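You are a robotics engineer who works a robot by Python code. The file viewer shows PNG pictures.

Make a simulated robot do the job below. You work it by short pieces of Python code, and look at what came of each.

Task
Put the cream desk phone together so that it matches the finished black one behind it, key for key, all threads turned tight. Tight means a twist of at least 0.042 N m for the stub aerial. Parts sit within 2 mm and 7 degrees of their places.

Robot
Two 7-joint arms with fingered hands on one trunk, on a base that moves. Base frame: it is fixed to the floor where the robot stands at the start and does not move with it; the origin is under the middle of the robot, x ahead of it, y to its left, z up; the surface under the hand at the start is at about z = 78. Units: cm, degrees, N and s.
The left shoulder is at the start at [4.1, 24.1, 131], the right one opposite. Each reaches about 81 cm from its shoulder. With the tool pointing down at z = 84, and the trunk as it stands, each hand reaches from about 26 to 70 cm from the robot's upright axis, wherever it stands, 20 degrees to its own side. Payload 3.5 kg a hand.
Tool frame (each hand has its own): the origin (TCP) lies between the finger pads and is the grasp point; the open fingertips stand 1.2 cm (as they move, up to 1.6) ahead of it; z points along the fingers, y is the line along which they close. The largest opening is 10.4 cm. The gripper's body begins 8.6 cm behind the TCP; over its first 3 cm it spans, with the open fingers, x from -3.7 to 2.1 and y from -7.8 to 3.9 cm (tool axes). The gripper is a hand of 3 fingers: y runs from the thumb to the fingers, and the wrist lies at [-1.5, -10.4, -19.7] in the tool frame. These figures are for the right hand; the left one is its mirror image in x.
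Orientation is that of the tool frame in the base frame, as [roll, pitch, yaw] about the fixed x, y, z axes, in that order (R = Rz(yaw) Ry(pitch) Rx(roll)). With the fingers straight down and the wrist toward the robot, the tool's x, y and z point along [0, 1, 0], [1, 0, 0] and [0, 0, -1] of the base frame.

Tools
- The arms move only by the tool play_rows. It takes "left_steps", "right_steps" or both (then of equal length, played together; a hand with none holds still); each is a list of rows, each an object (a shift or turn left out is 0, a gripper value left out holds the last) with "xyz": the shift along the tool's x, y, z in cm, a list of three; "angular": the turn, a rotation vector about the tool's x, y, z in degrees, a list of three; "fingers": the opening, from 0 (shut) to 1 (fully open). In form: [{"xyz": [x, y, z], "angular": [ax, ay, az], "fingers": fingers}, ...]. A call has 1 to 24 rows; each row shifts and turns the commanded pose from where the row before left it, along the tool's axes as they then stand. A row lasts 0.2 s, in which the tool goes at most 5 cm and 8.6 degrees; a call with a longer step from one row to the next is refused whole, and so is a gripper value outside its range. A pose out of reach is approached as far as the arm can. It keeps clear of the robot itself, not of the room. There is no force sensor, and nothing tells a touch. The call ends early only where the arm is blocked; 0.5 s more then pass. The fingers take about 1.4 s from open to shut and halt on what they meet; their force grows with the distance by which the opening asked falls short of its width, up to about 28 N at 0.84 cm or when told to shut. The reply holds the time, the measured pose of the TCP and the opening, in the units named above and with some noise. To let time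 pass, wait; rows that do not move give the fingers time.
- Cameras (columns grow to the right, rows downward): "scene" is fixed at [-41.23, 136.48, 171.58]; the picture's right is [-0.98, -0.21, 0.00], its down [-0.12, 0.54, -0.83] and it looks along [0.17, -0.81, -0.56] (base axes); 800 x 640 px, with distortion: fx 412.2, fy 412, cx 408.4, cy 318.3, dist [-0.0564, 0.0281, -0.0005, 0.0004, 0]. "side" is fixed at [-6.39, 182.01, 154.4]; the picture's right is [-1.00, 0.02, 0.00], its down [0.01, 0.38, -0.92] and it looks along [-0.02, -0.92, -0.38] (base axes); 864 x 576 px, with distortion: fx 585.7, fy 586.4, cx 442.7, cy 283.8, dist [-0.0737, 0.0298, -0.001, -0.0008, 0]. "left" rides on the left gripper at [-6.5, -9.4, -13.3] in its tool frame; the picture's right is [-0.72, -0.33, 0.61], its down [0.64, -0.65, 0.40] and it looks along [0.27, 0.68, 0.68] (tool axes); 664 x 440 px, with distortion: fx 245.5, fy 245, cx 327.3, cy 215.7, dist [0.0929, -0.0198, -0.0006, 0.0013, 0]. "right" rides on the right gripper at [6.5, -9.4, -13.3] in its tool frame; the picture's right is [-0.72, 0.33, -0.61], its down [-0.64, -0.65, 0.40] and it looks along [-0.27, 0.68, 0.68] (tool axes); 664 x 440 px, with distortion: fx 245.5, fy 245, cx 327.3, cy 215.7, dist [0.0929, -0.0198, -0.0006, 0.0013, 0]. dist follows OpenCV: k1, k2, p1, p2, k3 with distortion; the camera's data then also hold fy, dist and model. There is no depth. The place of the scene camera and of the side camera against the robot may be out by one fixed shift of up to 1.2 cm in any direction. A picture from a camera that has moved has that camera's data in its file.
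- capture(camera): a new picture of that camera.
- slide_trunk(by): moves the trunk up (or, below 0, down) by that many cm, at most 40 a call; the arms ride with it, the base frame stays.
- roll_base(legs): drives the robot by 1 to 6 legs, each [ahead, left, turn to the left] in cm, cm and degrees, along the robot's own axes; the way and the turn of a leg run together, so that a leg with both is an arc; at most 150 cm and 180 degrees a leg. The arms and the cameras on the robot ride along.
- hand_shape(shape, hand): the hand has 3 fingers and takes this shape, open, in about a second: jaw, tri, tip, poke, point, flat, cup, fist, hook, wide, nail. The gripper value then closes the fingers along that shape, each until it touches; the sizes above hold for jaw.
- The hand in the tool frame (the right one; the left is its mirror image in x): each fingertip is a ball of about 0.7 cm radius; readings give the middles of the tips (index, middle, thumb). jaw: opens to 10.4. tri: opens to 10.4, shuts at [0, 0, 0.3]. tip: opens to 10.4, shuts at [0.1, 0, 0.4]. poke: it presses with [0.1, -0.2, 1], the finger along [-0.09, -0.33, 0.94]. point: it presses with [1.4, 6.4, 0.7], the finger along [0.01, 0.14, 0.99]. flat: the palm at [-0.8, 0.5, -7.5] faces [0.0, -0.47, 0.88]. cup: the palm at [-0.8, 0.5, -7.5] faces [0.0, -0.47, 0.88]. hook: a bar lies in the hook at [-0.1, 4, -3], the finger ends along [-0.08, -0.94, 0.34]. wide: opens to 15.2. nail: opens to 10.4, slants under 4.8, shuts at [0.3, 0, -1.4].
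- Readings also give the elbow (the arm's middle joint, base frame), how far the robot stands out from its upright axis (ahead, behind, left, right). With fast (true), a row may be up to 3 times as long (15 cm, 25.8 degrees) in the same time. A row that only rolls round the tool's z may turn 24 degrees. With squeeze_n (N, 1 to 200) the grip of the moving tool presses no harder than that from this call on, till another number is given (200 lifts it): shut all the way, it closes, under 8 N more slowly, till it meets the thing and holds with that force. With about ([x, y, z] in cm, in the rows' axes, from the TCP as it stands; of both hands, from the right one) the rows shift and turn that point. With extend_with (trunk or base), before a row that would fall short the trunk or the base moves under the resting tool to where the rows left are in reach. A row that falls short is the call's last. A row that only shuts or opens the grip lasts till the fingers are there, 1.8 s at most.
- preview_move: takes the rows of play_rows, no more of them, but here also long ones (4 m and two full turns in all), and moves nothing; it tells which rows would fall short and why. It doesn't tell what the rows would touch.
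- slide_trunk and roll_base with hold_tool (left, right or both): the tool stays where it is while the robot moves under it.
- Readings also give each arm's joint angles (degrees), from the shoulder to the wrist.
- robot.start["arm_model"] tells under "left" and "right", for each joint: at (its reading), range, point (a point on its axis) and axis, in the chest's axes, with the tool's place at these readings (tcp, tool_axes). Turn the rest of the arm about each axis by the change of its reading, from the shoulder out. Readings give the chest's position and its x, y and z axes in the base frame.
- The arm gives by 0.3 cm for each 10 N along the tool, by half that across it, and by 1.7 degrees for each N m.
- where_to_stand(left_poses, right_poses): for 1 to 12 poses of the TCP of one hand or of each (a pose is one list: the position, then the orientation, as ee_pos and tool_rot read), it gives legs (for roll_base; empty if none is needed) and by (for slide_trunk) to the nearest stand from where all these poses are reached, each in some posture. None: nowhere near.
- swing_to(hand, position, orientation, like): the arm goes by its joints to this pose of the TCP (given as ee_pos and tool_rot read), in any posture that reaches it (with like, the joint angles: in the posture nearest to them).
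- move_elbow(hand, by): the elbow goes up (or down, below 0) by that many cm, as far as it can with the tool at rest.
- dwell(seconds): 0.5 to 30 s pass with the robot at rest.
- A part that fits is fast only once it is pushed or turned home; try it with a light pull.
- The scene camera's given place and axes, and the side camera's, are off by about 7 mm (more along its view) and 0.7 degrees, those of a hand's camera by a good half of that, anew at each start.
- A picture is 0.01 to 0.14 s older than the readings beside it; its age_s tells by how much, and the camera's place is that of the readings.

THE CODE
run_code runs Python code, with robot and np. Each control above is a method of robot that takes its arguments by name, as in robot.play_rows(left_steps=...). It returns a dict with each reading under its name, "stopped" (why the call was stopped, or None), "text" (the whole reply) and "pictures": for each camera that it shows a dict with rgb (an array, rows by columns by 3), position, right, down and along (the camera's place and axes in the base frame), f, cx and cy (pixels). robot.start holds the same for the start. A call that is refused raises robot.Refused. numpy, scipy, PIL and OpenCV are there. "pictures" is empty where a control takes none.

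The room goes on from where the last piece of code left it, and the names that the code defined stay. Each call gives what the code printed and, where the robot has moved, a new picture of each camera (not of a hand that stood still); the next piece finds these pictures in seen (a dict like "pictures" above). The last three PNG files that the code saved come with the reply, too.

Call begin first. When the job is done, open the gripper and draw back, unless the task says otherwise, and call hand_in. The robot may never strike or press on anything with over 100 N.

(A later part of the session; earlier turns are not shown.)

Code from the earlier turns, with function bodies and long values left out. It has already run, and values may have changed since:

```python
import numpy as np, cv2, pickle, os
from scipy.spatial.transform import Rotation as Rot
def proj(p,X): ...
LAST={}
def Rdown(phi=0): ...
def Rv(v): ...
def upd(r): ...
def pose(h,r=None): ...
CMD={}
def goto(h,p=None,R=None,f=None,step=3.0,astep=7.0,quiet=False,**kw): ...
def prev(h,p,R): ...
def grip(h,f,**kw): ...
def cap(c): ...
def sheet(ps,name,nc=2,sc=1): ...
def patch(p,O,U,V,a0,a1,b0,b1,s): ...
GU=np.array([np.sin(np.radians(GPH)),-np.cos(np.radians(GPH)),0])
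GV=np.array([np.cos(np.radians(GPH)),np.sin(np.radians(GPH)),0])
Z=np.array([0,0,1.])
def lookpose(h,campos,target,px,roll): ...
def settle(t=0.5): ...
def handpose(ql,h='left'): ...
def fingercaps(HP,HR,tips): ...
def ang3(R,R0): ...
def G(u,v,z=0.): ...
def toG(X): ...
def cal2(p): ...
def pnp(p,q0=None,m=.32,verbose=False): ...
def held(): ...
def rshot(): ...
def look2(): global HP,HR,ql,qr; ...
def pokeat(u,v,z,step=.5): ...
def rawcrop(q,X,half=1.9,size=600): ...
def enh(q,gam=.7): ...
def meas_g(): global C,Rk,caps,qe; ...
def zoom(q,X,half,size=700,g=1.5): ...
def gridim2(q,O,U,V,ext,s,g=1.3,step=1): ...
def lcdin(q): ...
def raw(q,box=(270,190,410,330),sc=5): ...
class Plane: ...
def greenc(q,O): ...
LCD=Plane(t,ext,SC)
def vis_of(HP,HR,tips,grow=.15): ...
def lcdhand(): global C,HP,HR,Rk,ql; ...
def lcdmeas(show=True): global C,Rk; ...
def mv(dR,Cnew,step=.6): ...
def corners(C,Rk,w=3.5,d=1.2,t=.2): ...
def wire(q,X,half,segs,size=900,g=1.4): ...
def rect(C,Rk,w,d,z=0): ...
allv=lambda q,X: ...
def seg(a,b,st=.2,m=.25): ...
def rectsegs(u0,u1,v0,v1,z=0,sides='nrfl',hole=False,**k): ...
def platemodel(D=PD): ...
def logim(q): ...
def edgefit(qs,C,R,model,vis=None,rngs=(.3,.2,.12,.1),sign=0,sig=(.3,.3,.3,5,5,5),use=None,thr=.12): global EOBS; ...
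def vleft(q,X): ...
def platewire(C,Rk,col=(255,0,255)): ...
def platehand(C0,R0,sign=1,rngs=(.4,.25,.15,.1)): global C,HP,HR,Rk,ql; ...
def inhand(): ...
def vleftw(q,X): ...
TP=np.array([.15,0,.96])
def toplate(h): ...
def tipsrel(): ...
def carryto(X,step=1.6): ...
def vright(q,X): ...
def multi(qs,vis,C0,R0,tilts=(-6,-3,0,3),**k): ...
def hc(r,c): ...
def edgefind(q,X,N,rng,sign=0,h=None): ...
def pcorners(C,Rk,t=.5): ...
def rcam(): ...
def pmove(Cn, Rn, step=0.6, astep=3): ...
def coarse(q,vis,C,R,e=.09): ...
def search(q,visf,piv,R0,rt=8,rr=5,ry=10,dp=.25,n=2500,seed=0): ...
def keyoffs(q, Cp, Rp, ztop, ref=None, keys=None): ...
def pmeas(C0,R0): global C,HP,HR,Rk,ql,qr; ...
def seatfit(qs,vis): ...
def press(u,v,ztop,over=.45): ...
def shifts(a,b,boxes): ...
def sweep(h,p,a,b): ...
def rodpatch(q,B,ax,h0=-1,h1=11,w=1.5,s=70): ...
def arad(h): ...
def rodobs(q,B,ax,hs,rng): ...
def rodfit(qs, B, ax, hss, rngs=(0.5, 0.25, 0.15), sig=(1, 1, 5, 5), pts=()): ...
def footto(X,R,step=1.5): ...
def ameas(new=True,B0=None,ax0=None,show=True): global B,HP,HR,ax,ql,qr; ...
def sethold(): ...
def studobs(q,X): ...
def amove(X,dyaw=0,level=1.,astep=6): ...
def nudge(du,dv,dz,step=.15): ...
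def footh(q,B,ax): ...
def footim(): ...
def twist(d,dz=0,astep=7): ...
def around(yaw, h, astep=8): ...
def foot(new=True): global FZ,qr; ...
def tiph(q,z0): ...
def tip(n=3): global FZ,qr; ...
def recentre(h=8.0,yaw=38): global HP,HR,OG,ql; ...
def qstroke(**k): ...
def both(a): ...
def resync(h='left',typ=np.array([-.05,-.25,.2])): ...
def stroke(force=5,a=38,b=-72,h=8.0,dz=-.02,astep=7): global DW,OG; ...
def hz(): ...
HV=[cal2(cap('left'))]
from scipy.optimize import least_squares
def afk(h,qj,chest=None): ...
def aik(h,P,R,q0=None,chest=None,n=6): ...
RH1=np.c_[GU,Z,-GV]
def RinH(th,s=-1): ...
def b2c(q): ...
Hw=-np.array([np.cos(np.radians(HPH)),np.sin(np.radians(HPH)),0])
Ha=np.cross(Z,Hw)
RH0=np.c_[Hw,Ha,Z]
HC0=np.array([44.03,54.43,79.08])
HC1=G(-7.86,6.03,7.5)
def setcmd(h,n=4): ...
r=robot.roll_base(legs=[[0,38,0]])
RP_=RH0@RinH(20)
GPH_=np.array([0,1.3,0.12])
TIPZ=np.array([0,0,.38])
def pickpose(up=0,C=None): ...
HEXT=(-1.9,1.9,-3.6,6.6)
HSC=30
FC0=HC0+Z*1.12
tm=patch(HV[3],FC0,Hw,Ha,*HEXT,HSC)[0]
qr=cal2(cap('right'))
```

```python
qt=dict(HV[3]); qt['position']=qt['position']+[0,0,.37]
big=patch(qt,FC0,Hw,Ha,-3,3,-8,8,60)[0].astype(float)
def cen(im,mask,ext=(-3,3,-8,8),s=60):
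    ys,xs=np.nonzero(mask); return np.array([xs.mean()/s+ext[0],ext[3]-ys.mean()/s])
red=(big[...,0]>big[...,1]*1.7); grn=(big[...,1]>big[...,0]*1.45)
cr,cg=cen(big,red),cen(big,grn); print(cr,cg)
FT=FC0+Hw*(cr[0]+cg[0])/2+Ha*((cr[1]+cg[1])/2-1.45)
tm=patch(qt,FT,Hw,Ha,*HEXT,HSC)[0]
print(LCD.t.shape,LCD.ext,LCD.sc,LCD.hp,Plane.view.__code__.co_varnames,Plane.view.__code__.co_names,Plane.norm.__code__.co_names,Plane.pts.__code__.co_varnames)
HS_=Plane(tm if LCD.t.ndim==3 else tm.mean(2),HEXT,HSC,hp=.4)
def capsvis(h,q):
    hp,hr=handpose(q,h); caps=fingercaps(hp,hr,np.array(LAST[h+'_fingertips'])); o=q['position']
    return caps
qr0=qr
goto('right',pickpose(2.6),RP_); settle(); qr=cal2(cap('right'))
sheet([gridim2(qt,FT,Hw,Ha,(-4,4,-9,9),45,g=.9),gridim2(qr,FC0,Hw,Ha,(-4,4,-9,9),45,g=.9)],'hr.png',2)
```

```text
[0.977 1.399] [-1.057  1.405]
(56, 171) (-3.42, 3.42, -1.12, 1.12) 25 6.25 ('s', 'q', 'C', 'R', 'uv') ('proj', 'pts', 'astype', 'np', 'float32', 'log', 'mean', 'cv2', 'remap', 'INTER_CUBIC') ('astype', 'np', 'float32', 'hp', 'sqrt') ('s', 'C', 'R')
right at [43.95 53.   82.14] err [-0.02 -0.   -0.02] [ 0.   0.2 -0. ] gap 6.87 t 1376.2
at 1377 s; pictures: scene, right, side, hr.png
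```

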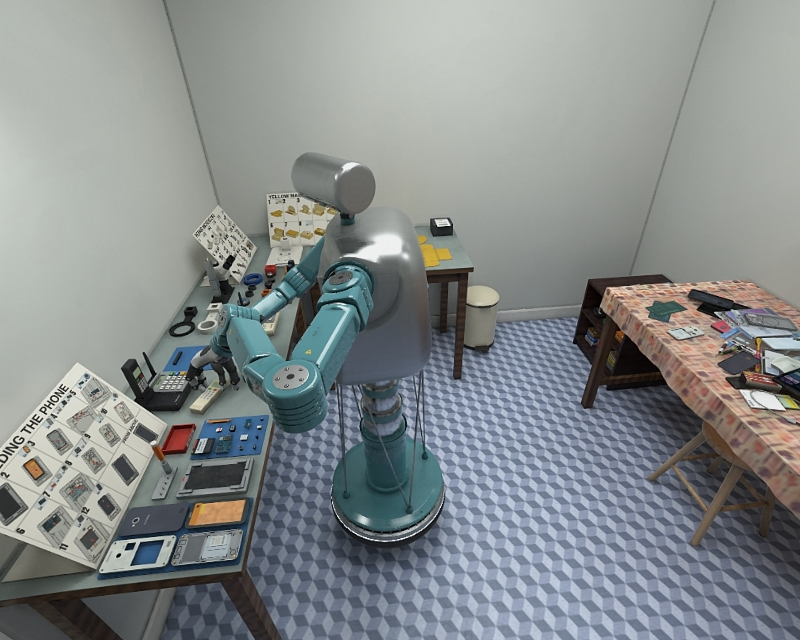

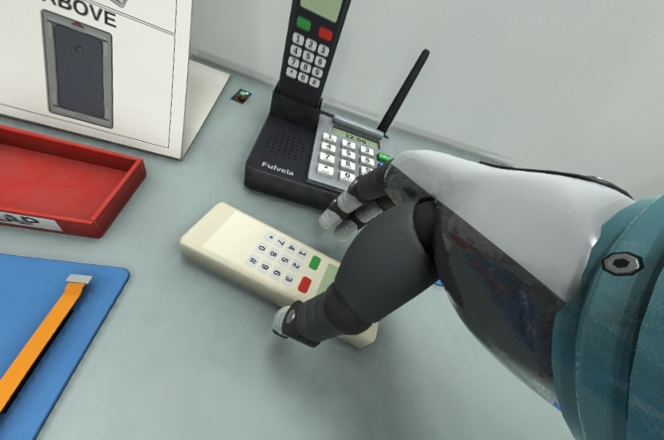

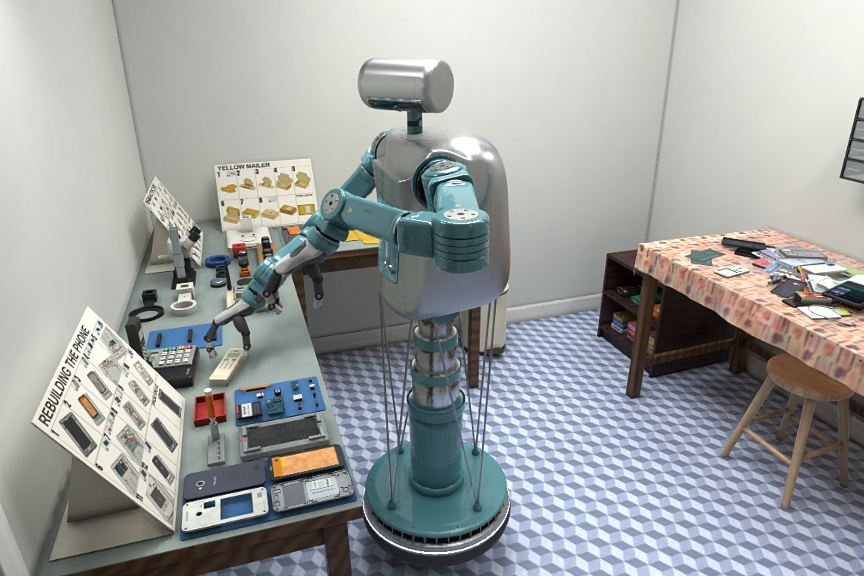

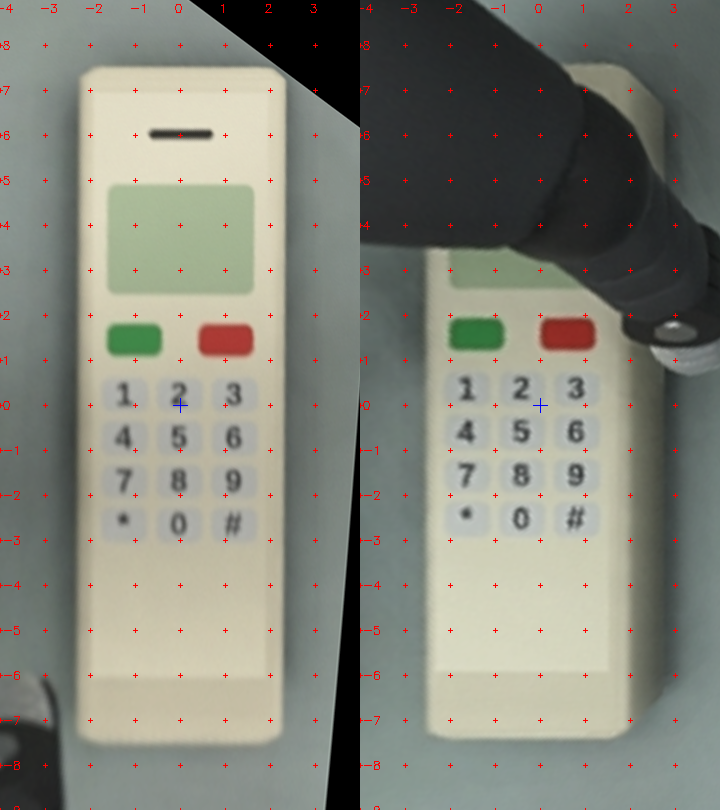

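```python
from scipy.ndimage import gaussian_filter as gf
HA_,HB_=np.meshgrid(HEXT[0]+(np.arange(tm.shape[1])+.5)/HSC,HEXT[3]-(np.arange(tm.shape[0])+.5)/HSC)
FN=1.12
def hview(q,C,R):
    X=C+HA_[...,None]*R[:,0]+HB_[...,None]*R[:,1]+FN*R[:,2]
    uv=proj(q,X.reshape(-1,3)).reshape(*HA_.shape,2).astype(np.float32)
    return np.log(cv2.remap(q['rgb'].astype(np.float32),uv[...,0],uv[...,1],cv2.INTER_CUBIC).clip(0,255)+20)
HT=hview(qt,FT-FN*Z,RH0)
def hnorm(im,m,bl):
    mm=m.astype(np.float32)[...,None]
    g=lambda s:cv2.GaussianBlur(im*mm,(0,0),s*HSC)/(cv2.GaussianBlur(mm,(0,0),s*HSC)[...,None]+1e-4)
    d=(g(bl)-g(.5))[m][::2]; return (d/np.sqrt((d**2).mean())).ravel()
def hfit(qs,C,R,ms,sig=(1,1,1,10,10,10),bls=(.2,.1,.05)):
    C0_,R0_=np.array(C,float),R; x=np.zeros(6); sig=np.array(sig,float)
    PR=lambda x:(C0_+R0_@x[:3],R0_@Rv(x[3:]))
    for bl in bls:
        ts=[hnorm(HT,m,bl) for m in ms]
        def f(x): 
            c,r=PR(x); return np.concatenate([(hnorm(hview(q,c,r),m,bl)-t)*.1 for q,m,t in zip(qs,ms,ts)]+[x/sig*.5])
        st=np.array([.01,.01,.01,.15,.15,.15])
        def jac(x):
            f0=f(x); return np.stack([(f(x+st[i]*np.eye(6)[i])-f0)/st[i] for i in range(6)],1)
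        x=least_squares(f,x,jac,x_scale=st,max_nfev=12).x
    c,r=PR(x); nc=[round(float(np.corrcoef(hnorm(hview(q,c,r),m,.05),hnorm(HT,m,.05))[0,1]),2) for q,m in zip(qs,ms)]
    return c,r,nc
MR=(HB_<2.1)
MR0=MR&~((HB_>1)&(HA_>.6))
Cg=HC0-.37*Hw+.1*Ha
for q,m in ((qr0,MR0),(qr,MR)):
    c,r_,nc=hfit([q],Cg,RH0,[m]); print(c,ang3(r_,RH0),nc)
HC0r,r_,nc=hfit([qr0,qr],Cg,RH0,[MR0,MR],sig=(1,1,1,.3,.3,10)); print(HC0r,ang3(r_,RH0),nc)
```

```text
[44.354 54.311 79.119] [-0.153 -0.5    0.328] [0.99]
[44.4   54.285 79.103] [-0.065 -0.293  0.229] [0.99]
[44.348 54.297 79.166] [-0.048 -0.274  0.318] [0.99, 0.99]
at 1377 s; pictures: none, as the robot has not moved
```

```python
HC0=np.array([44.38,54.29,79.11]); RH0=Rv(.28*Z)@RH0; RP_=RH0@RinH(20)
goto('right',pickpose(2.),RP_,quiet=True); goto('right',pickpose(0),RP_,step=.7); settle()
def inhand(C,R,verbose=True):
    q=cal2(cap('right')); hp,hr=handpose(q,'right'); c,r_,nc=hfit([q],C,R,[MR])
    ci,Ri=hr.T@(c-hp),hr.T@r_
    tips=(np.array(LAST['right_fingertips'])-ci)@Ri
    if verbose: print('handset',c.round(2),nc,'in hand',ci.round(2),ang3(Ri,RinH(20).T).round(1),'\n  tips (w,a,n)',tips.round(2).tolist(),'gap',LAST['right_finger_gap'])
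    return q,c,r_,ci,Ri
q,c,r_,ci,Ri=inhand(HC0,RH0)
print(ang3(r_,RH0))
```

```text
right at [44.2  52.9  79.63] err [-0.13  0.04  0.04] [0.  0.1 0.2] gap 6.9 t 1378.2
handset [44.38 54.29 79.11] [0.99] in hand [ 1.35 -0.1   0.93] [ 0.1 -0.4 -0.2] 
  tips (w,a,n) [[-4.27, 0.87, 0.31], [-4.24, 2.45, -0.37], [4.14, 1.47, 0.11]] gap 6.89
[ 0.156 -0.519 -0.171]
at 1379 s; pictures: scene, right, side
```

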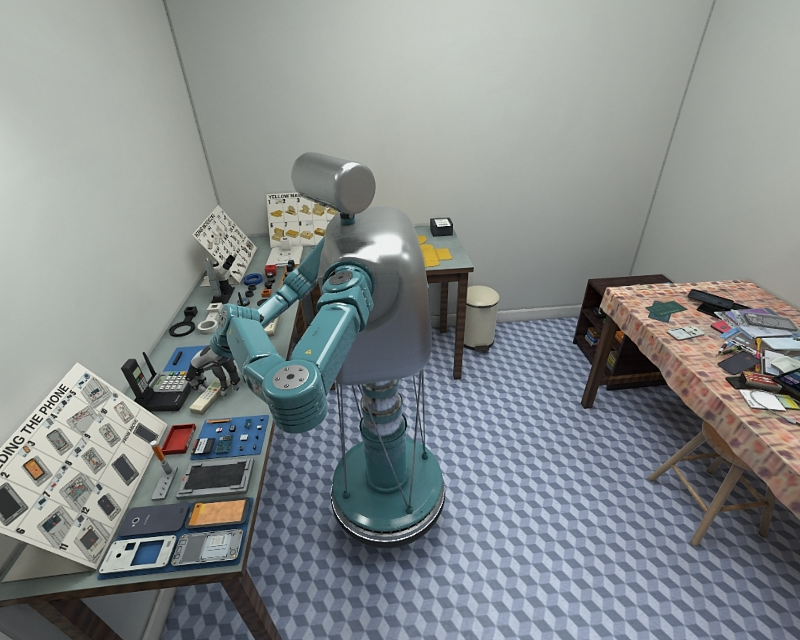

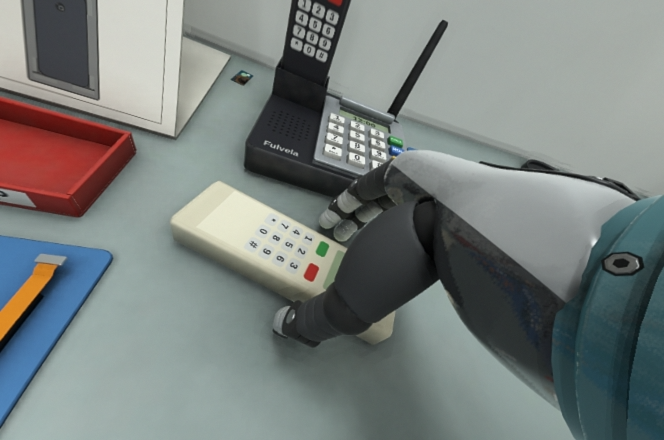

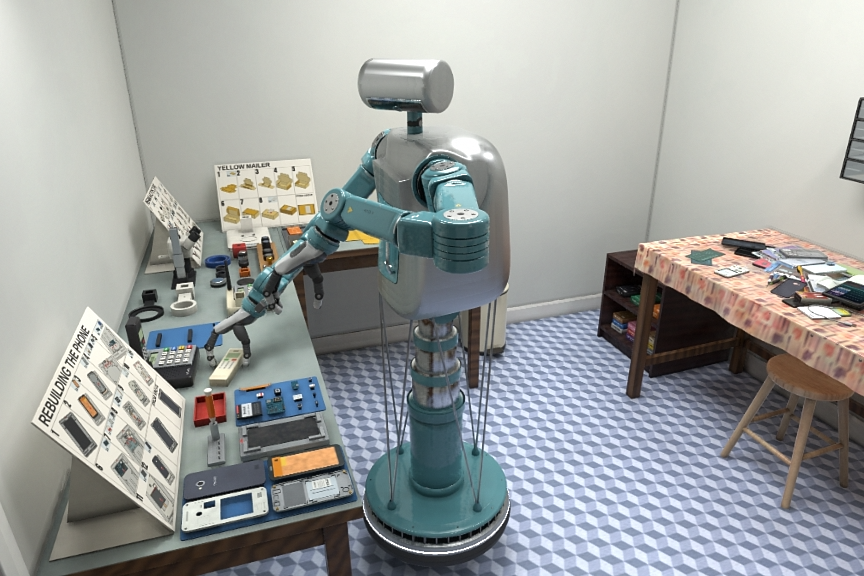

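```python
grip('right',.5); grip('right',0.,squeeze_n=12); settle()
q,c,r_,ci,Ri=inhand(c,r_)
def track(verbose=True):
    global ci,Ri,qr,hC,hR
    hp,hr=pose('right'); qr,hC,hR,ci,Ri=inhand(hp+hr@ci,hr@Ri,verbose); return hC,hR
goto('right',CMD['right'][0]+[0,0,1.],step=.4); settle(); track()
r=robot.dwell(seconds=2); upd(r); track()
```

```text
handset [44.64 54.26 79.11] [0.99] in hand [1.32 0.16 0.91] [ 0.1 -0.2  1.6] 
  tips (w,a,n) [[-2.56, 0.93, 0.26], [-2.59, 2.48, -0.41], [3.08, 1.31, 0.15]] gap 4.01
right at [44.2  52.84 80.6 ] err [-0.13 -0.02  0.01] [0.  0.1 0.2] gap 3.93 t 1382.7
handset [44.63 54.2  80.09] [0.99] in hand [1.31 0.15 0.95] [ 1.  -0.1  1.7] 
  tips (w,a,n) [[-2.56, 0.94, 0.28], [-2.6, 2.47, -0.42], [3.07, 1.31, 0.16]] gap 3.93
handset [44.64 54.2  80.08] [0.99] in hand [1.31 0.17 0.94] [ 1.1 -0.3  0.9] 
  tips (w,a,n) [[-2.58, 0.95, 0.17], [-2.62, 2.43, -0.41], [3.07, 1.35, 0.15]] gap 3.96
at 1385 s; pictures: scene, right, side
```

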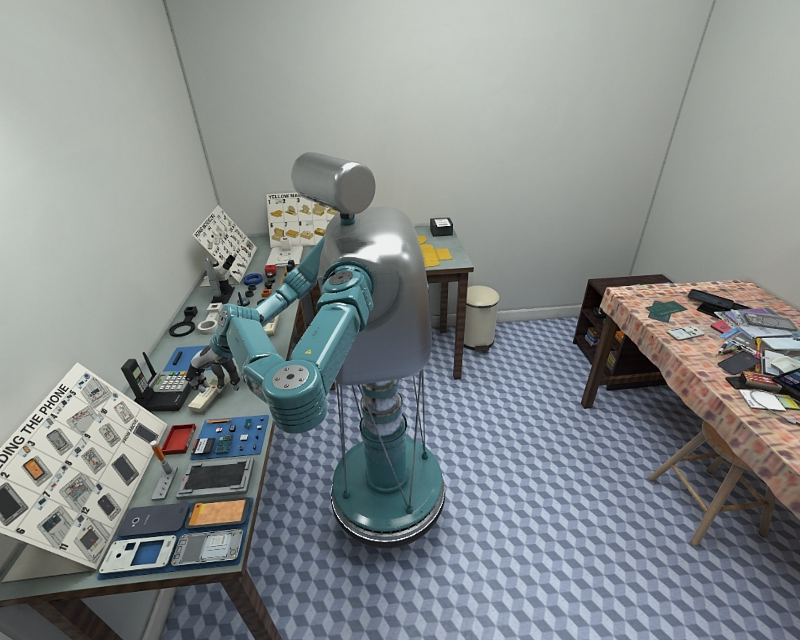

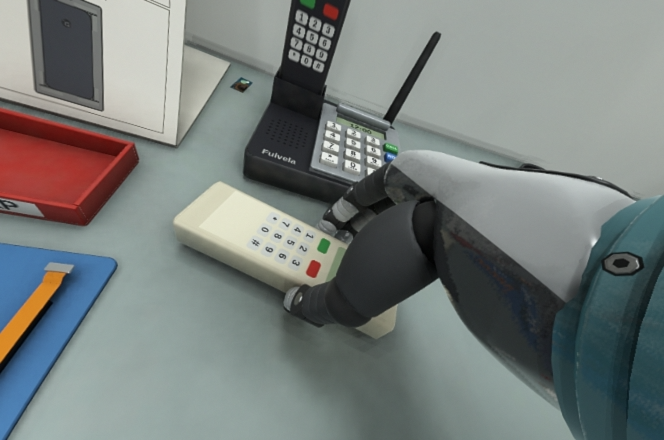

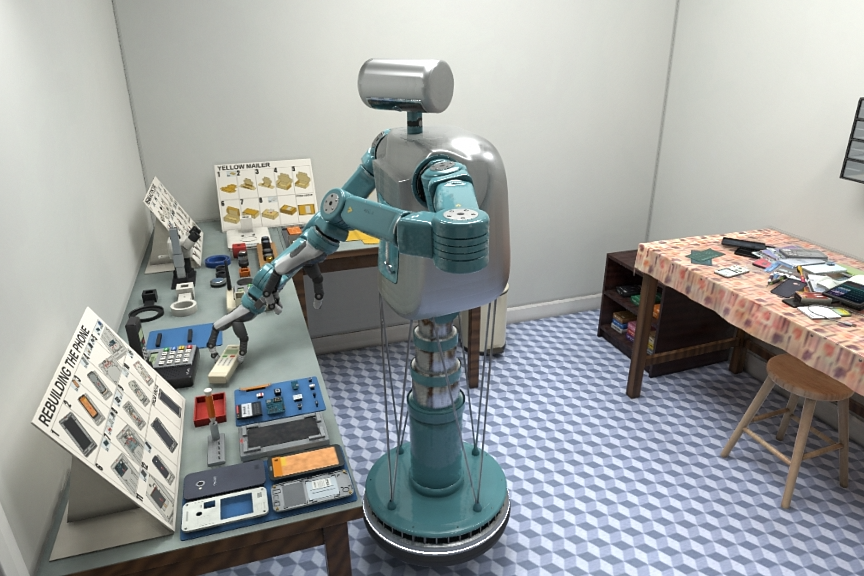

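```python
r=robot.dwell(seconds=2); upd(r); track()
goto('right',CMD['right'][0]+[-1,-1,8],step=1.2,quiet=True)
goto('right',[38,42,97],step=2); settle(); track()
RPL=RH1@Ri.T
print(prev('right',[38,38,99],RPL)[:600])
print(LAST['right_joint angles'])
```

```text
handset [44.64 54.2  80.08] [0.99] in hand [1.31 0.17 0.95] [ 1.  -0.3  0.9] 
  tips (w,a,n) [[-2.58, 0.96, 0.17], [-2.62, 2.44, -0.41], [3.07, 1.35, 0.15]] gap 3.96
right at [37.84 41.93 97.02] err [-0.16 -0.07  0.02] [ 0.1  0.2 -0. ] gap 4.04 t 1391.2
handset [38.28 43.32 96.44] [0.99] in hand [1.29 0.15 0.97] [ 3.3 -0.3  1.5] 
  tips (w,a,n) [[-2.58, 0.98, 0.17], [-2.66, 2.38, -0.27], [3.09, 1.36, 0.06]] gap 4.04
every row is in reach
right fingertips at the last pose, as now bent (base frame): [[37.2, 40.5, 98.4], [37.7, 40.7, 99.9], [39.1, 35.2, 98.8]]
[47.2, 32.4, -60.2, 124.9, 17.8, -93.1, 93.3]
at 1392 s; pictures: scene, right, side
```

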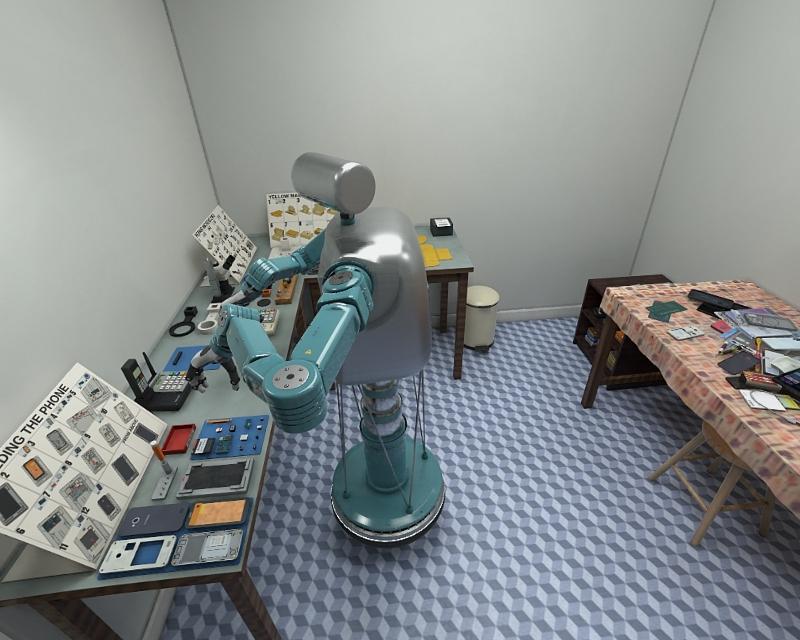

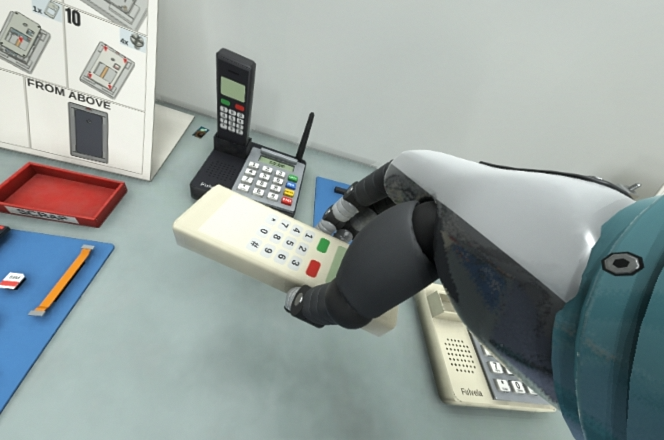

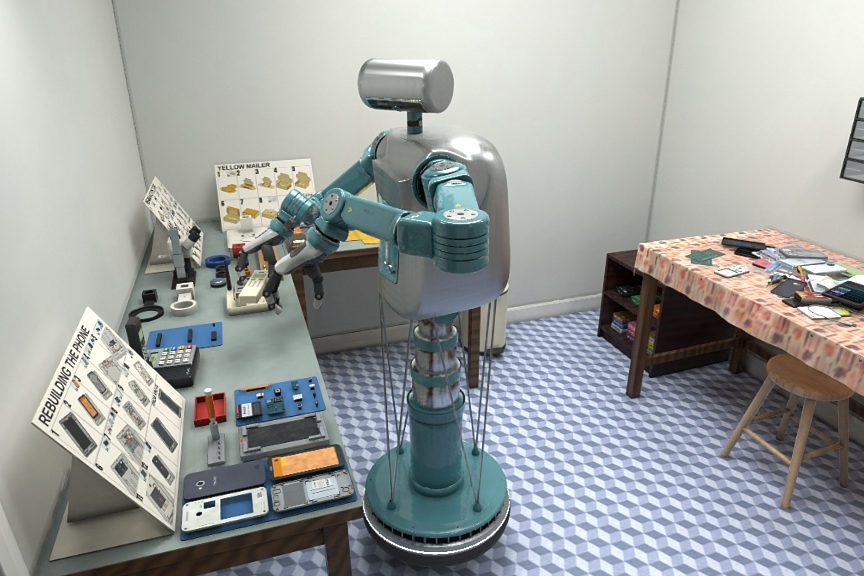

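```python
grip('right',0.,squeeze_n=16)
goto('right',[38,40,98],RPL,astep=6); settle(); track()
print(LAST['right_joint angles'],LAST['right_elbow'],ang3(hR,RH1))
```

```text
right at [37.92 40.03 98.01] err [-0.08  0.03  0.01] [ 0.1 -0.  -0. ] gap 3.98 t 1397.1
handset [38.38 40.11 96.33] [0.99] in hand [1.36 0.17 0.93] [ 0.8 -0.6  1.3] 
  tips (w,a,n) [[-2.5, 0.92, 0.23], [-2.59, 2.52, -0.36], [3.05, 1.43, 0.02]] gap 3.98
[69.0, 55.3, -105.4, 130.5, -29.1, -40.0, 21.1] [26.56, -2.07, 116.49] [-2.394 -0.332 -0.322]
at 1398 s; pictures: scene, right, side
```

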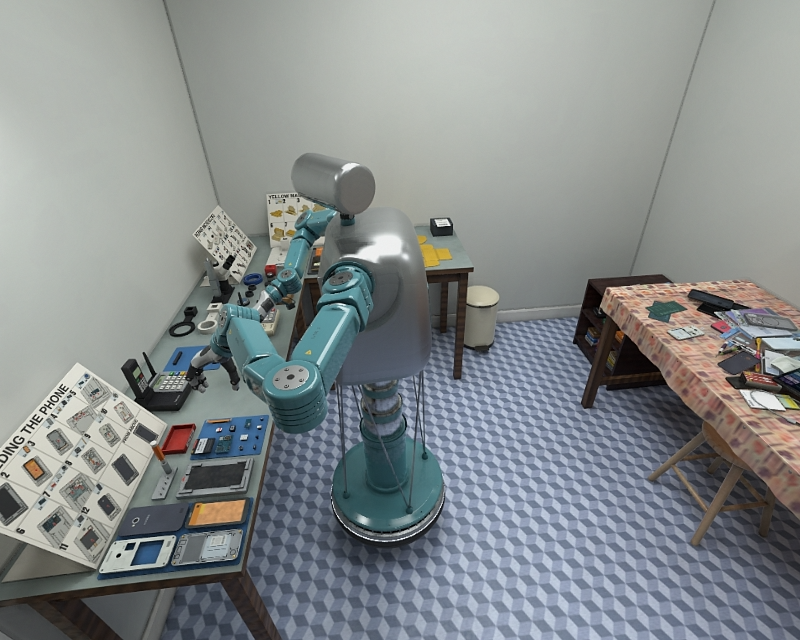

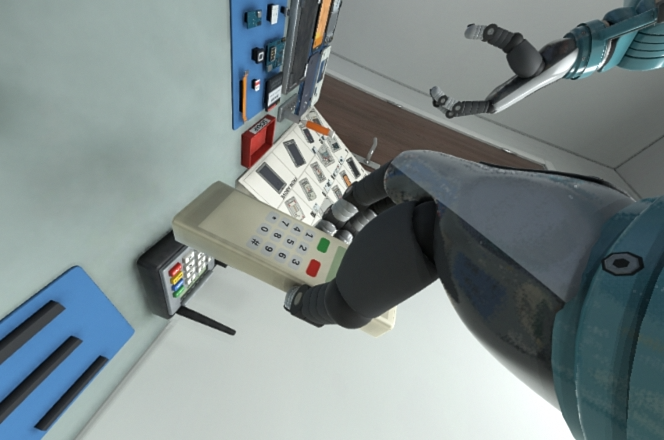

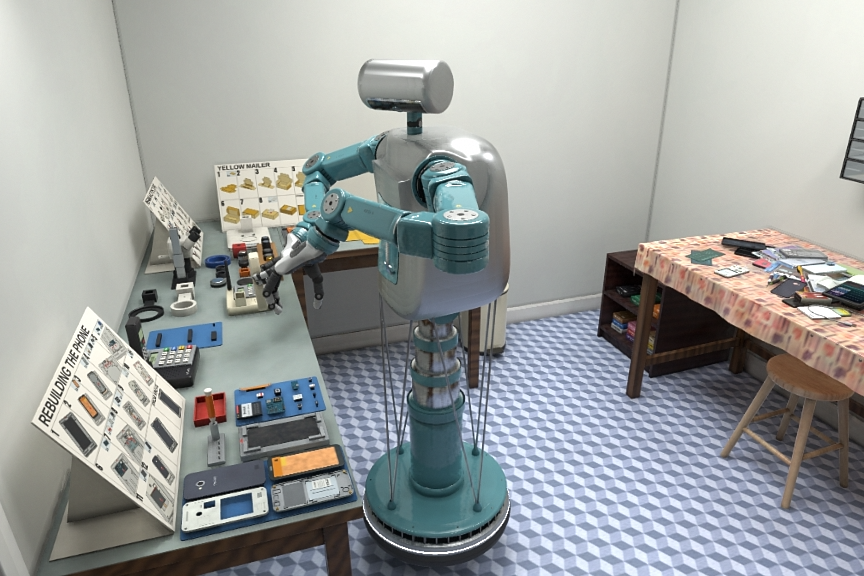

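```python
cp=np.array(LAST['chest position']); cR=np.array(LAST['chest axes']).T
RPL=RH1@Ri.T
for sh in (38,30):
    ch=(cp+sh*GU,cR)
    o2=aik('right',HC1-RPL@ci,RPL,np.array(LAST['right_joint angles']),ch,n=1)[0]; print(sh,'place',o2[1].round(0),round(o2[2],2),afk('right',o2[1],ch)[2][[3,5]].round(0).tolist())
    for cam in (G(-30,4,11),G(-29,5,14)):
      for px in ((470,230),(480,160),(460,330),(540,250)):
        for roll in (-20,15):
            P,R=lookpose('left',cam,G(-7.8,6,4),px,roll)
            o3=aik('left',P,R,np.array([60,30,-70,60,60,-50,0.]),ch,n=1)[0]; print('   obs',px,roll,'tcp',toG(P).round(1),'tips',toG(P+R@[0,3,1]).round(0),o3[1].round(0),round(o3[2],2))
```

```text
38 place [ 32.  19. -66.  98. -21. -30. -21.] 0.0 [[31.0, -24.0, 100.0], [37.0, 4.0, 98.0]]
   obs (470, 230) -20 tcp [-17.4  13.2   5.6] tips [-15.  15.   7.] [ 56.  14. -27.  12. 119. -77. -90.] 1.73
   obs (470, 230) 15 tcp [-15.9  12.5  10.2] tips [-13.  13.  12.] [  55.   11.   -6.   19.  100.  -88. -116.] 0.05
   obs (480, 160) -20 tcp [-20.   12.8   1.3] tips [-18.  15.   2.] [ 56.  14. -22.  12. 102. -69. -77.] 0.93
   obs (480, 160) 15 tcp [-18.5  15.    6.6] tips [-16.  16.   8.] [ 49.  14. -10.  32.  96. -73. -99.] 0.0
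   obs (460, 330) -20 tcp [-14.    7.1  13.6] tips [-12.   6.  16.] [  60.   11.  -27.   12.  119. -106. -129.] 0.75
   obs (460, 330) 15 tcp [-13.7   2.6  13.3] tips [-12.   0.  14.] [  47.   23.  -35.   53.  120.  -99. -144.] 0.01
   obs (540, 250) -20 tcp [-19.7  14.5   3.5] tips [-18.  17.   4.] [ 52.  14. -11.  12. 109. -69. -74.] 1.06
   obs (540, 250) 15 tcp [-17.9  15.1   9.4] tips [-16.  16.  11.] [  55.   13.  -11.   12.  114.  -80. -104.] 0.88
   obs (470, 230) -20 tcp [-16.9  13.6   6.8] tips [-14.  15.   8.] [ 60.  12. -23.  12. 106. -77. -86.] 0.76
   obs (470, 230) 15 tcp [-14.8  12.9  11.2] tips [-12.  13.  12.] [  54.   14.  -20.   33.  104.  -82. -105.] 0.01
   obs (480, 160) -20 tcp [-20.   13.3   2.9] tips [-18.  15.   3.] [ 56.  13. -17.  19.  86. -70. -69.] 0.04
   obs (480, 160) 15 tcp [-17.7  15.5   8. ] tips [-15.  16.   9.] [ 50.  17. -21.  41.  96. -69. -90.] 0.0
   obs (460, 330) -20 tcp [-12.7   7.4  14.4] tips [-10.   6.  16.] [  62.   10.  -23.   15.  108. -104. -123.] 0.13
   obs (460, 330) 15 tcp [-12.6   2.9  14.1] tips [-11.   1.  15.] [  52.   24.  -42.   56.  120.  -96. -138.] 0.0
   obs (540, 250) -20 tcp [-19.3  15.    5.1] tips [-17.  17.   6.] [ 51.  12.  -1.  21.  88. -69. -65.] 0.02
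   obs (540, 250) 15 tcp [-16.8  15.5  10.6] tips [-14.  17.  12.] [ 56.  11.  -1.  20.  95. -79. -96.] 0.03
30 place [ 27.  31. -59. 105. -13. -23. -27.] 0.0 [[28.0, -23.0, 101.0], [37.0, 4.0, 98.0]]
   obs (470, 230) -20 tcp [-17.4  13.2   5.6] tips [-15.  15.   7.] [ 56.   5. -19.  12. 110. -71. -89.] 1.01
   obs (470, 230) 15 tcp [-15.9  12.5  10.2] tips [-13.  13.  12.] [  50.    6.  -15.   31.  105.  -77. -110.] 0.01
   obs (480, 160) -20 tcp [-20.   12.8   1.3] tips [-18.  15.   2.] [ 54.   5. -10.  14.  88. -64. -74.] 0.15
   obs (480, 160) 15 tcp [-18.5  15.    6.6] tips [-16.  16.   8.] [ 46.  10. -18.  40.  98. -62. -94.] 0.0
   obs (460, 330) -20 tcp [-14.    7.1  13.6] tips [-12.   6.  16.] [  59.    3.  -19.   13.  110.  -99. -128.] 0.33
   obs (460, 330) 15 tcp [-13.7   2.6  13.3] tips [-12.   0.  14.] [  47.   15.  -36.   55.  116.  -91. -141.] 0.0
   obs (540, 250) -20 tcp [-19.7  14.5   3.5] tips [-18.  17.   4.] [ 51.   4.   3.  14.  94. -64. -73.] 0.2
   obs (540, 250) 15 tcp [-17.9  15.1   9.4] tips [-16.  16.  11.] [  54.    3.    8.   15.   94.  -76. -103.] 0.11
   obs (470, 230) -20 tcp [-16.9  13.6   6.8] tips [-14.  15.   8.] [ 59.   4. -13.  14.  94. -71. -83.] 0.17
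   obs (470, 230) 15 tcp [-14.8  12.9  11.2] tips [-12.  13.  12.] [  52.    8.  -25.   38.  104.  -73. -101.] 0.0
   obs (480, 160) -20 tcp [-20.   13.3   2.9] tips [-18.  15.   3.] [ 52.  10. -30.  32.  92. -61. -58.] 0.0
   obs (480, 160) 15 tcp [-17.7  15.5   8. ] tips [-15.  16.   9.] [ 49.  12. -29.  46.  96. -59. -84.] 0.0
   obs (460, 330) -20 tcp [-12.7   7.4  14.4] tips [-10.   6.  16.] [  60.    3.  -26.   20.  110.  -95. -120.] 0.04
   obs (460, 330) 15 tcp [-12.6   2.9  14.1] tips [-11.   1.  15.] [  52.   15.  -43.   56.  115.  -89. -134.] 0.0
   obs (540, 250) -20 tcp [-19.3  15.    5.1] tips [-17.  17.   6.] [ 46.   9. -15.  35.  96. -57. -56.] 0.0
   obs (540, 250) 15 tcp [-16.8  15.5  10.6] tips [-14.  17.  12.] [ 50.   6. -12.  32. 101. -68. -90.] 0.01
at 1398 s; pictures: none, as the robot has not moved
```

```python
goto('right',CMD['right'][0]+[0,0,1.5]-3*GU,quiet=True)
r=robot.roll_base(legs=[[0,-36,0]]); upd(r); settle()
print(r['stopped'],LAST['robot x, y, heading'])
for h in ('left','right'): setcmd(h,3); print(CMD[h][0])
track(); print(toG(hC),ang3(hR,RH1))
PO_,RO_=lookpose('left',G(-31,4,13),G(-7.8,6,4),(480,160),15)
print(toG(PO_))
print(prev('left',[36,45,100],Rdown(0))[:200])
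```

```text
None [2.0, 2.36, 17.2]
[ 30.81   39.163 105.1  ]
[47.687  8.12  99.46 ]
handset [48.12  8.23 97.78] [0.99] in hand [1.36 0.17 0.93] [ 2.1 -0.4  1. ] 
  tips (w,a,n) [[-2.51, 0.91, 0.21], [-2.47, 2.61, -0.31], [3.04, 1.45, 0.01]] gap 4.04
[ 2.593  0.156 16.734] [-1.276 -0.146 -0.706]
[-19.764  14.927   7.833]
every row is in reach
left fingertips at the last pose, as now bent (base frame): [[39.9, 44.4, 99.5], [40.0, 46.1, 99.5], [32.2, 45.0, 99.6]]
at 1405 s; pictures: scene, right, left, side
```

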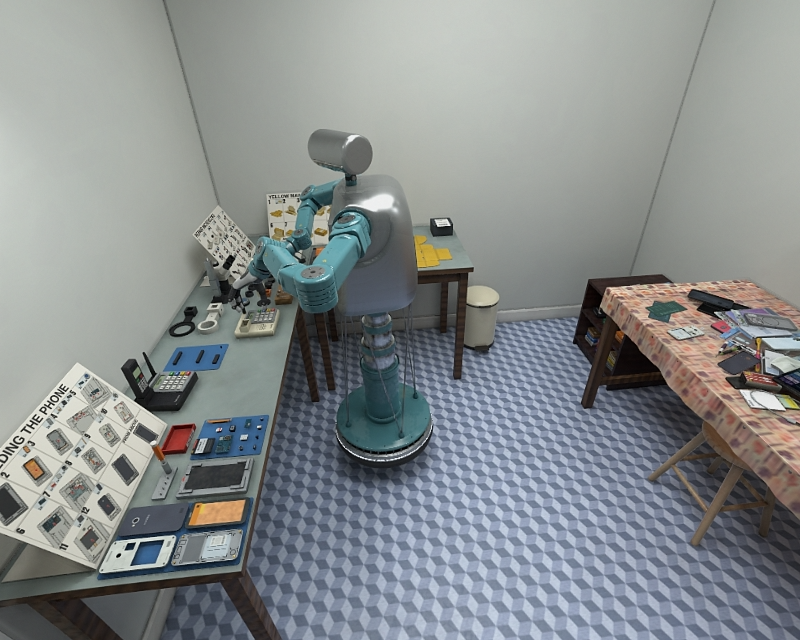

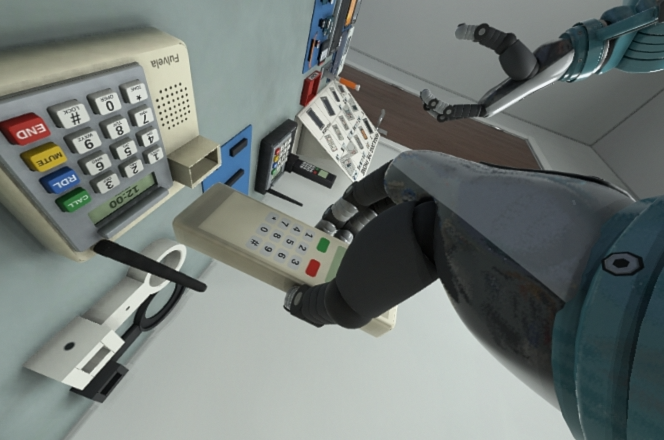

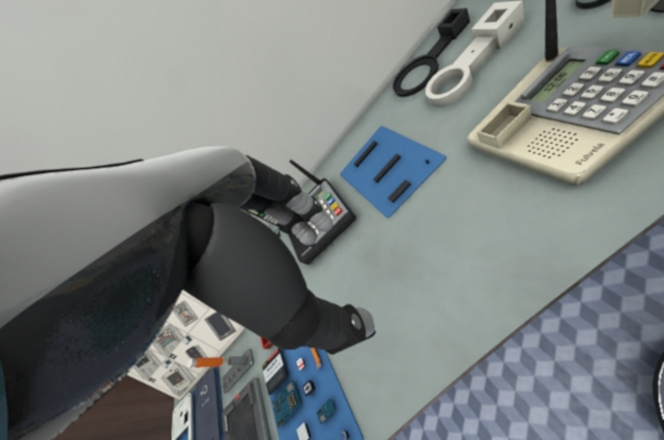

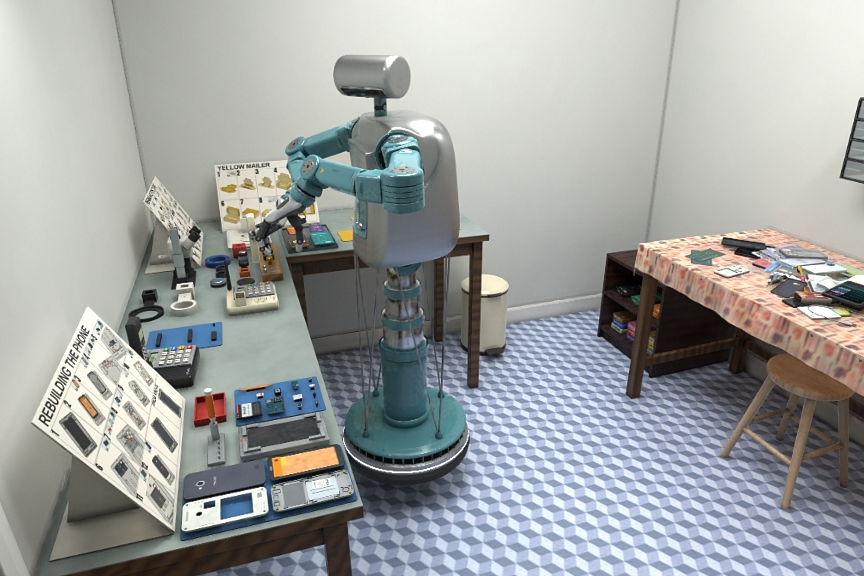

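```python
goto('left',[40,44,100],Rdown(0),f=.15)
print(prev('left',PO_+[0,0,4],RO_)[:200])
goto('left',PO_+[0,0,4],RO_); goto('left',PO_,RO_); settle()
print(LAST['left_joint angles'])
ql=pnp(cap('left'),m=.7); print(toG(ql['position']),ql['nlm'],toG(cal2(cap('left'))['position']))
q=pnp(cap('right'),m=.7); print(toG(q['position']),q['nlm'],toG(cal2(cap('right'))['position']))
RPL=RH1@Ri.T
goto('right',HC1+[0,0,8]-RPL@ci,RPL,step=2); goto('right',HC1+[0,0,5.5]-RPL@ci,RPL,step=1); settle(); track()
print(LAST['right_joint angles'])
```

```text
left at [ 40.09  44.01 100.06] err [0.09 0.01 0.06] [ 0.1  0.1 -0.1] gap 1.53 t 1406.6
every row is in reach
left fingertips at the last pose, as now bent (base frame): [[55.7, 32.6, 93.3], [57.0, 33.7, 93.3], [54.6, 34.9, 91.7]]
left at [55.26 34.1  92.7 ] err [ 0.01  0.04 -0.18] [-0.2  0.1 -0.4] gap 1.48 t 1409.0
left at [55.28 34.08 88.87] err [ 0.03  0.02 -0.01] [-0.1  0.1 -0.2] gap 1.48 t 1409.8
[55.2, 25.3, -52.7, 38.9, 133.0, -58.1, -98.8]
[-31.251   3.926  13.011] 19 [-30.964   3.953  13.007]
[ 11.867 -15.085  17.944] 24 [ 12.184 -14.846  17.809]
right at [50.1  19.86 98.16] err [-0.1   0.17  0.  ] [ 0.1 -0.2 -0.2] gap 4.01 t 1412.7
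right at [50.08 19.76 95.59] err [-0.12  0.07 -0.07] [ 0.1 -0.2 -0.2] gap 4.03 t 1413.7
handset [50.63 19.81 93.96] [0.99] in hand [1.36 0.17 0.93] [ 0.6 -0.7  1.3] 
  tips (w,a,n) [[-2.5, 0.92, 0.24], [-2.62, 2.49, -0.38], [3.05, 1.43, 0.03]] gap 4.03
[69.3, 25.6, -104.0, 107.5, -22.0, -46.7, 19.9]
at 1414 s; pictures: scene, right, left, side
```

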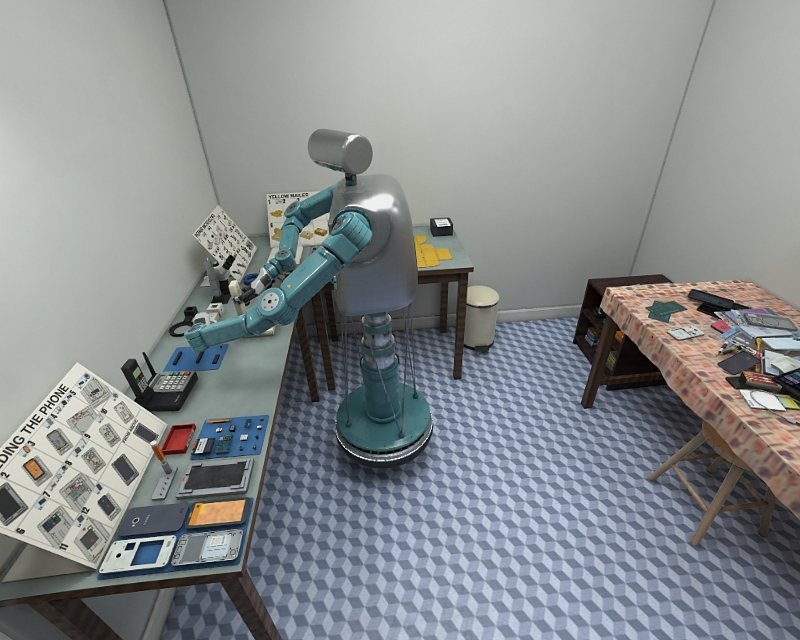

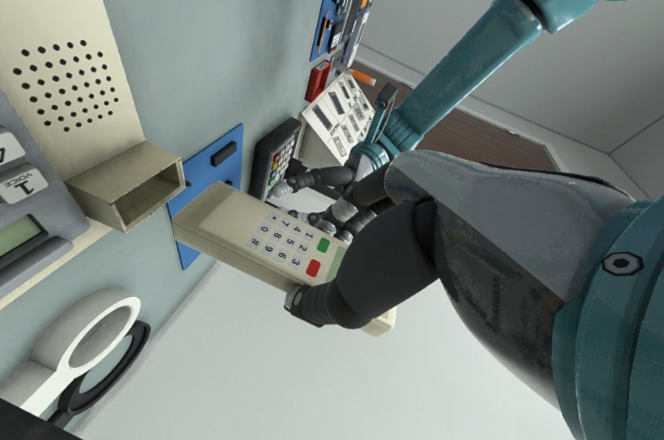

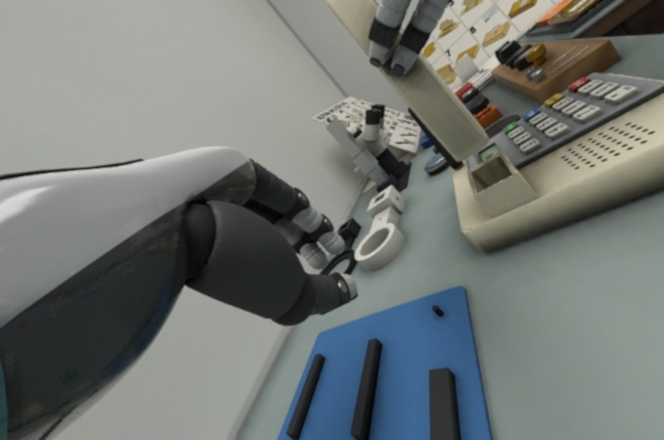

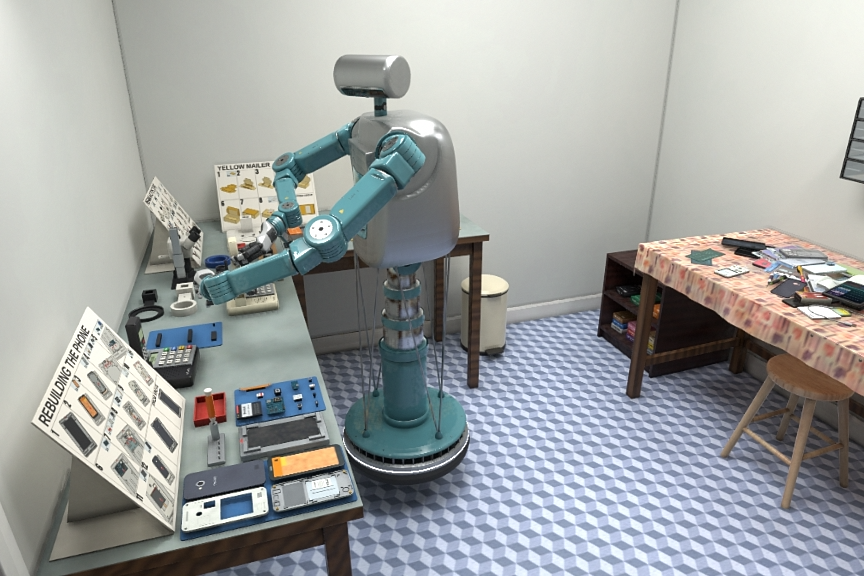

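```python
PKC=G(-7.86,6.05,0)
def boxsegs(C,R,hx,hy,hz):
    P=lambda a,b,c:C+R@np.array([a*hx,b*hy,c*hz]); s=[]
    for a in (-1,1):
        for b in (-1,1): s+=[(P(-1,a,b),P(1,a,b)),(P(a,-1,b),P(a,1,b)),(P(a,b,-1),P(a,b,1))]
    return s
def upright(q,X,half,size=800,segs=(),g=1.5,asp=1.):
    # virtual upright pinhole view toward X
    o=q['position']; w=X-o; D=np.linalg.norm(w); w=w/D; r=np.cross(w,Z); r/=np.linalg.norm(r); u=np.cross(r,w)
    s=size/(2*half); im=patch(q,X,r,u,-half,half,-half*asp,half*asp,s)[0]; im=(255*(im/255.)**(1/g)).astype(np.uint8).copy()
    def pj(P):
        d=P-o; d=d/(d@w)*D; return (int(round(((d@r+half)*s-.5)*16)),int(round(((half*asp-d@u)*s-.5)*16)))
    for col,ss in segs:
        for a,b in ss: cv2.line(im,pj(a),pj(b),col,1,cv2.LINE_AA,4)
    return im
def ring(C,hu,hv):
    P=[C+a*hu*GU+b*hv*GV for a,b in ((-1,-1),(1,-1),(1,1),(-1,1))]; return [(P[i],P[(i+1)%4]) for i in range(4)]
pr_=cap('right'); qr=pnp(pr_,m=.7,verbose=True); ql=pnp(cap('left'),m=.7)
print(qr['nlm'],toG(qr['position']),toG(cal2(pr_)['position']),ql['nlm'],toG(ql['position']))
hp,hr=handpose(qr,'right'); c,r_,nc=hfit([qr],hp+hr@ci,hr@Ri,[MR]); print(toG(c),ang3(r_,RH1),nc)
sg=[((255,0,0),ring(PKC+2.5*Z,2.65,1.52)+ring(PKC,2.65,1.52)),((0,0,255),boxsegs(c,r_,2.25,7.5,1.12))]
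sheet([upright(qr,PKC+4*Z,5.5,900),upright(ql,PKC+4*Z,5.5,900),upright(qr,PKC+4*Z,5.5,900,sg),upright(ql,PKC+4*Z,5.5,900,sg)],'w.png',2)
```

```text
right [ 0.253 -0.38   0.195  0.039  0.1    0.137] {'d1': 0.04, 'd2': 0.0, 'd3': 0.01, 'd5': 0.05}
4 [ 1.463 -9.073 13.789] [ 1.924 -8.902 13.727] 18 [-31.257   3.931  13.031]
[-8.108  5.918 12.98 ] [-1.528 -0.536  0.255] [0.99]
at 1414 s; pictures: w.png
```

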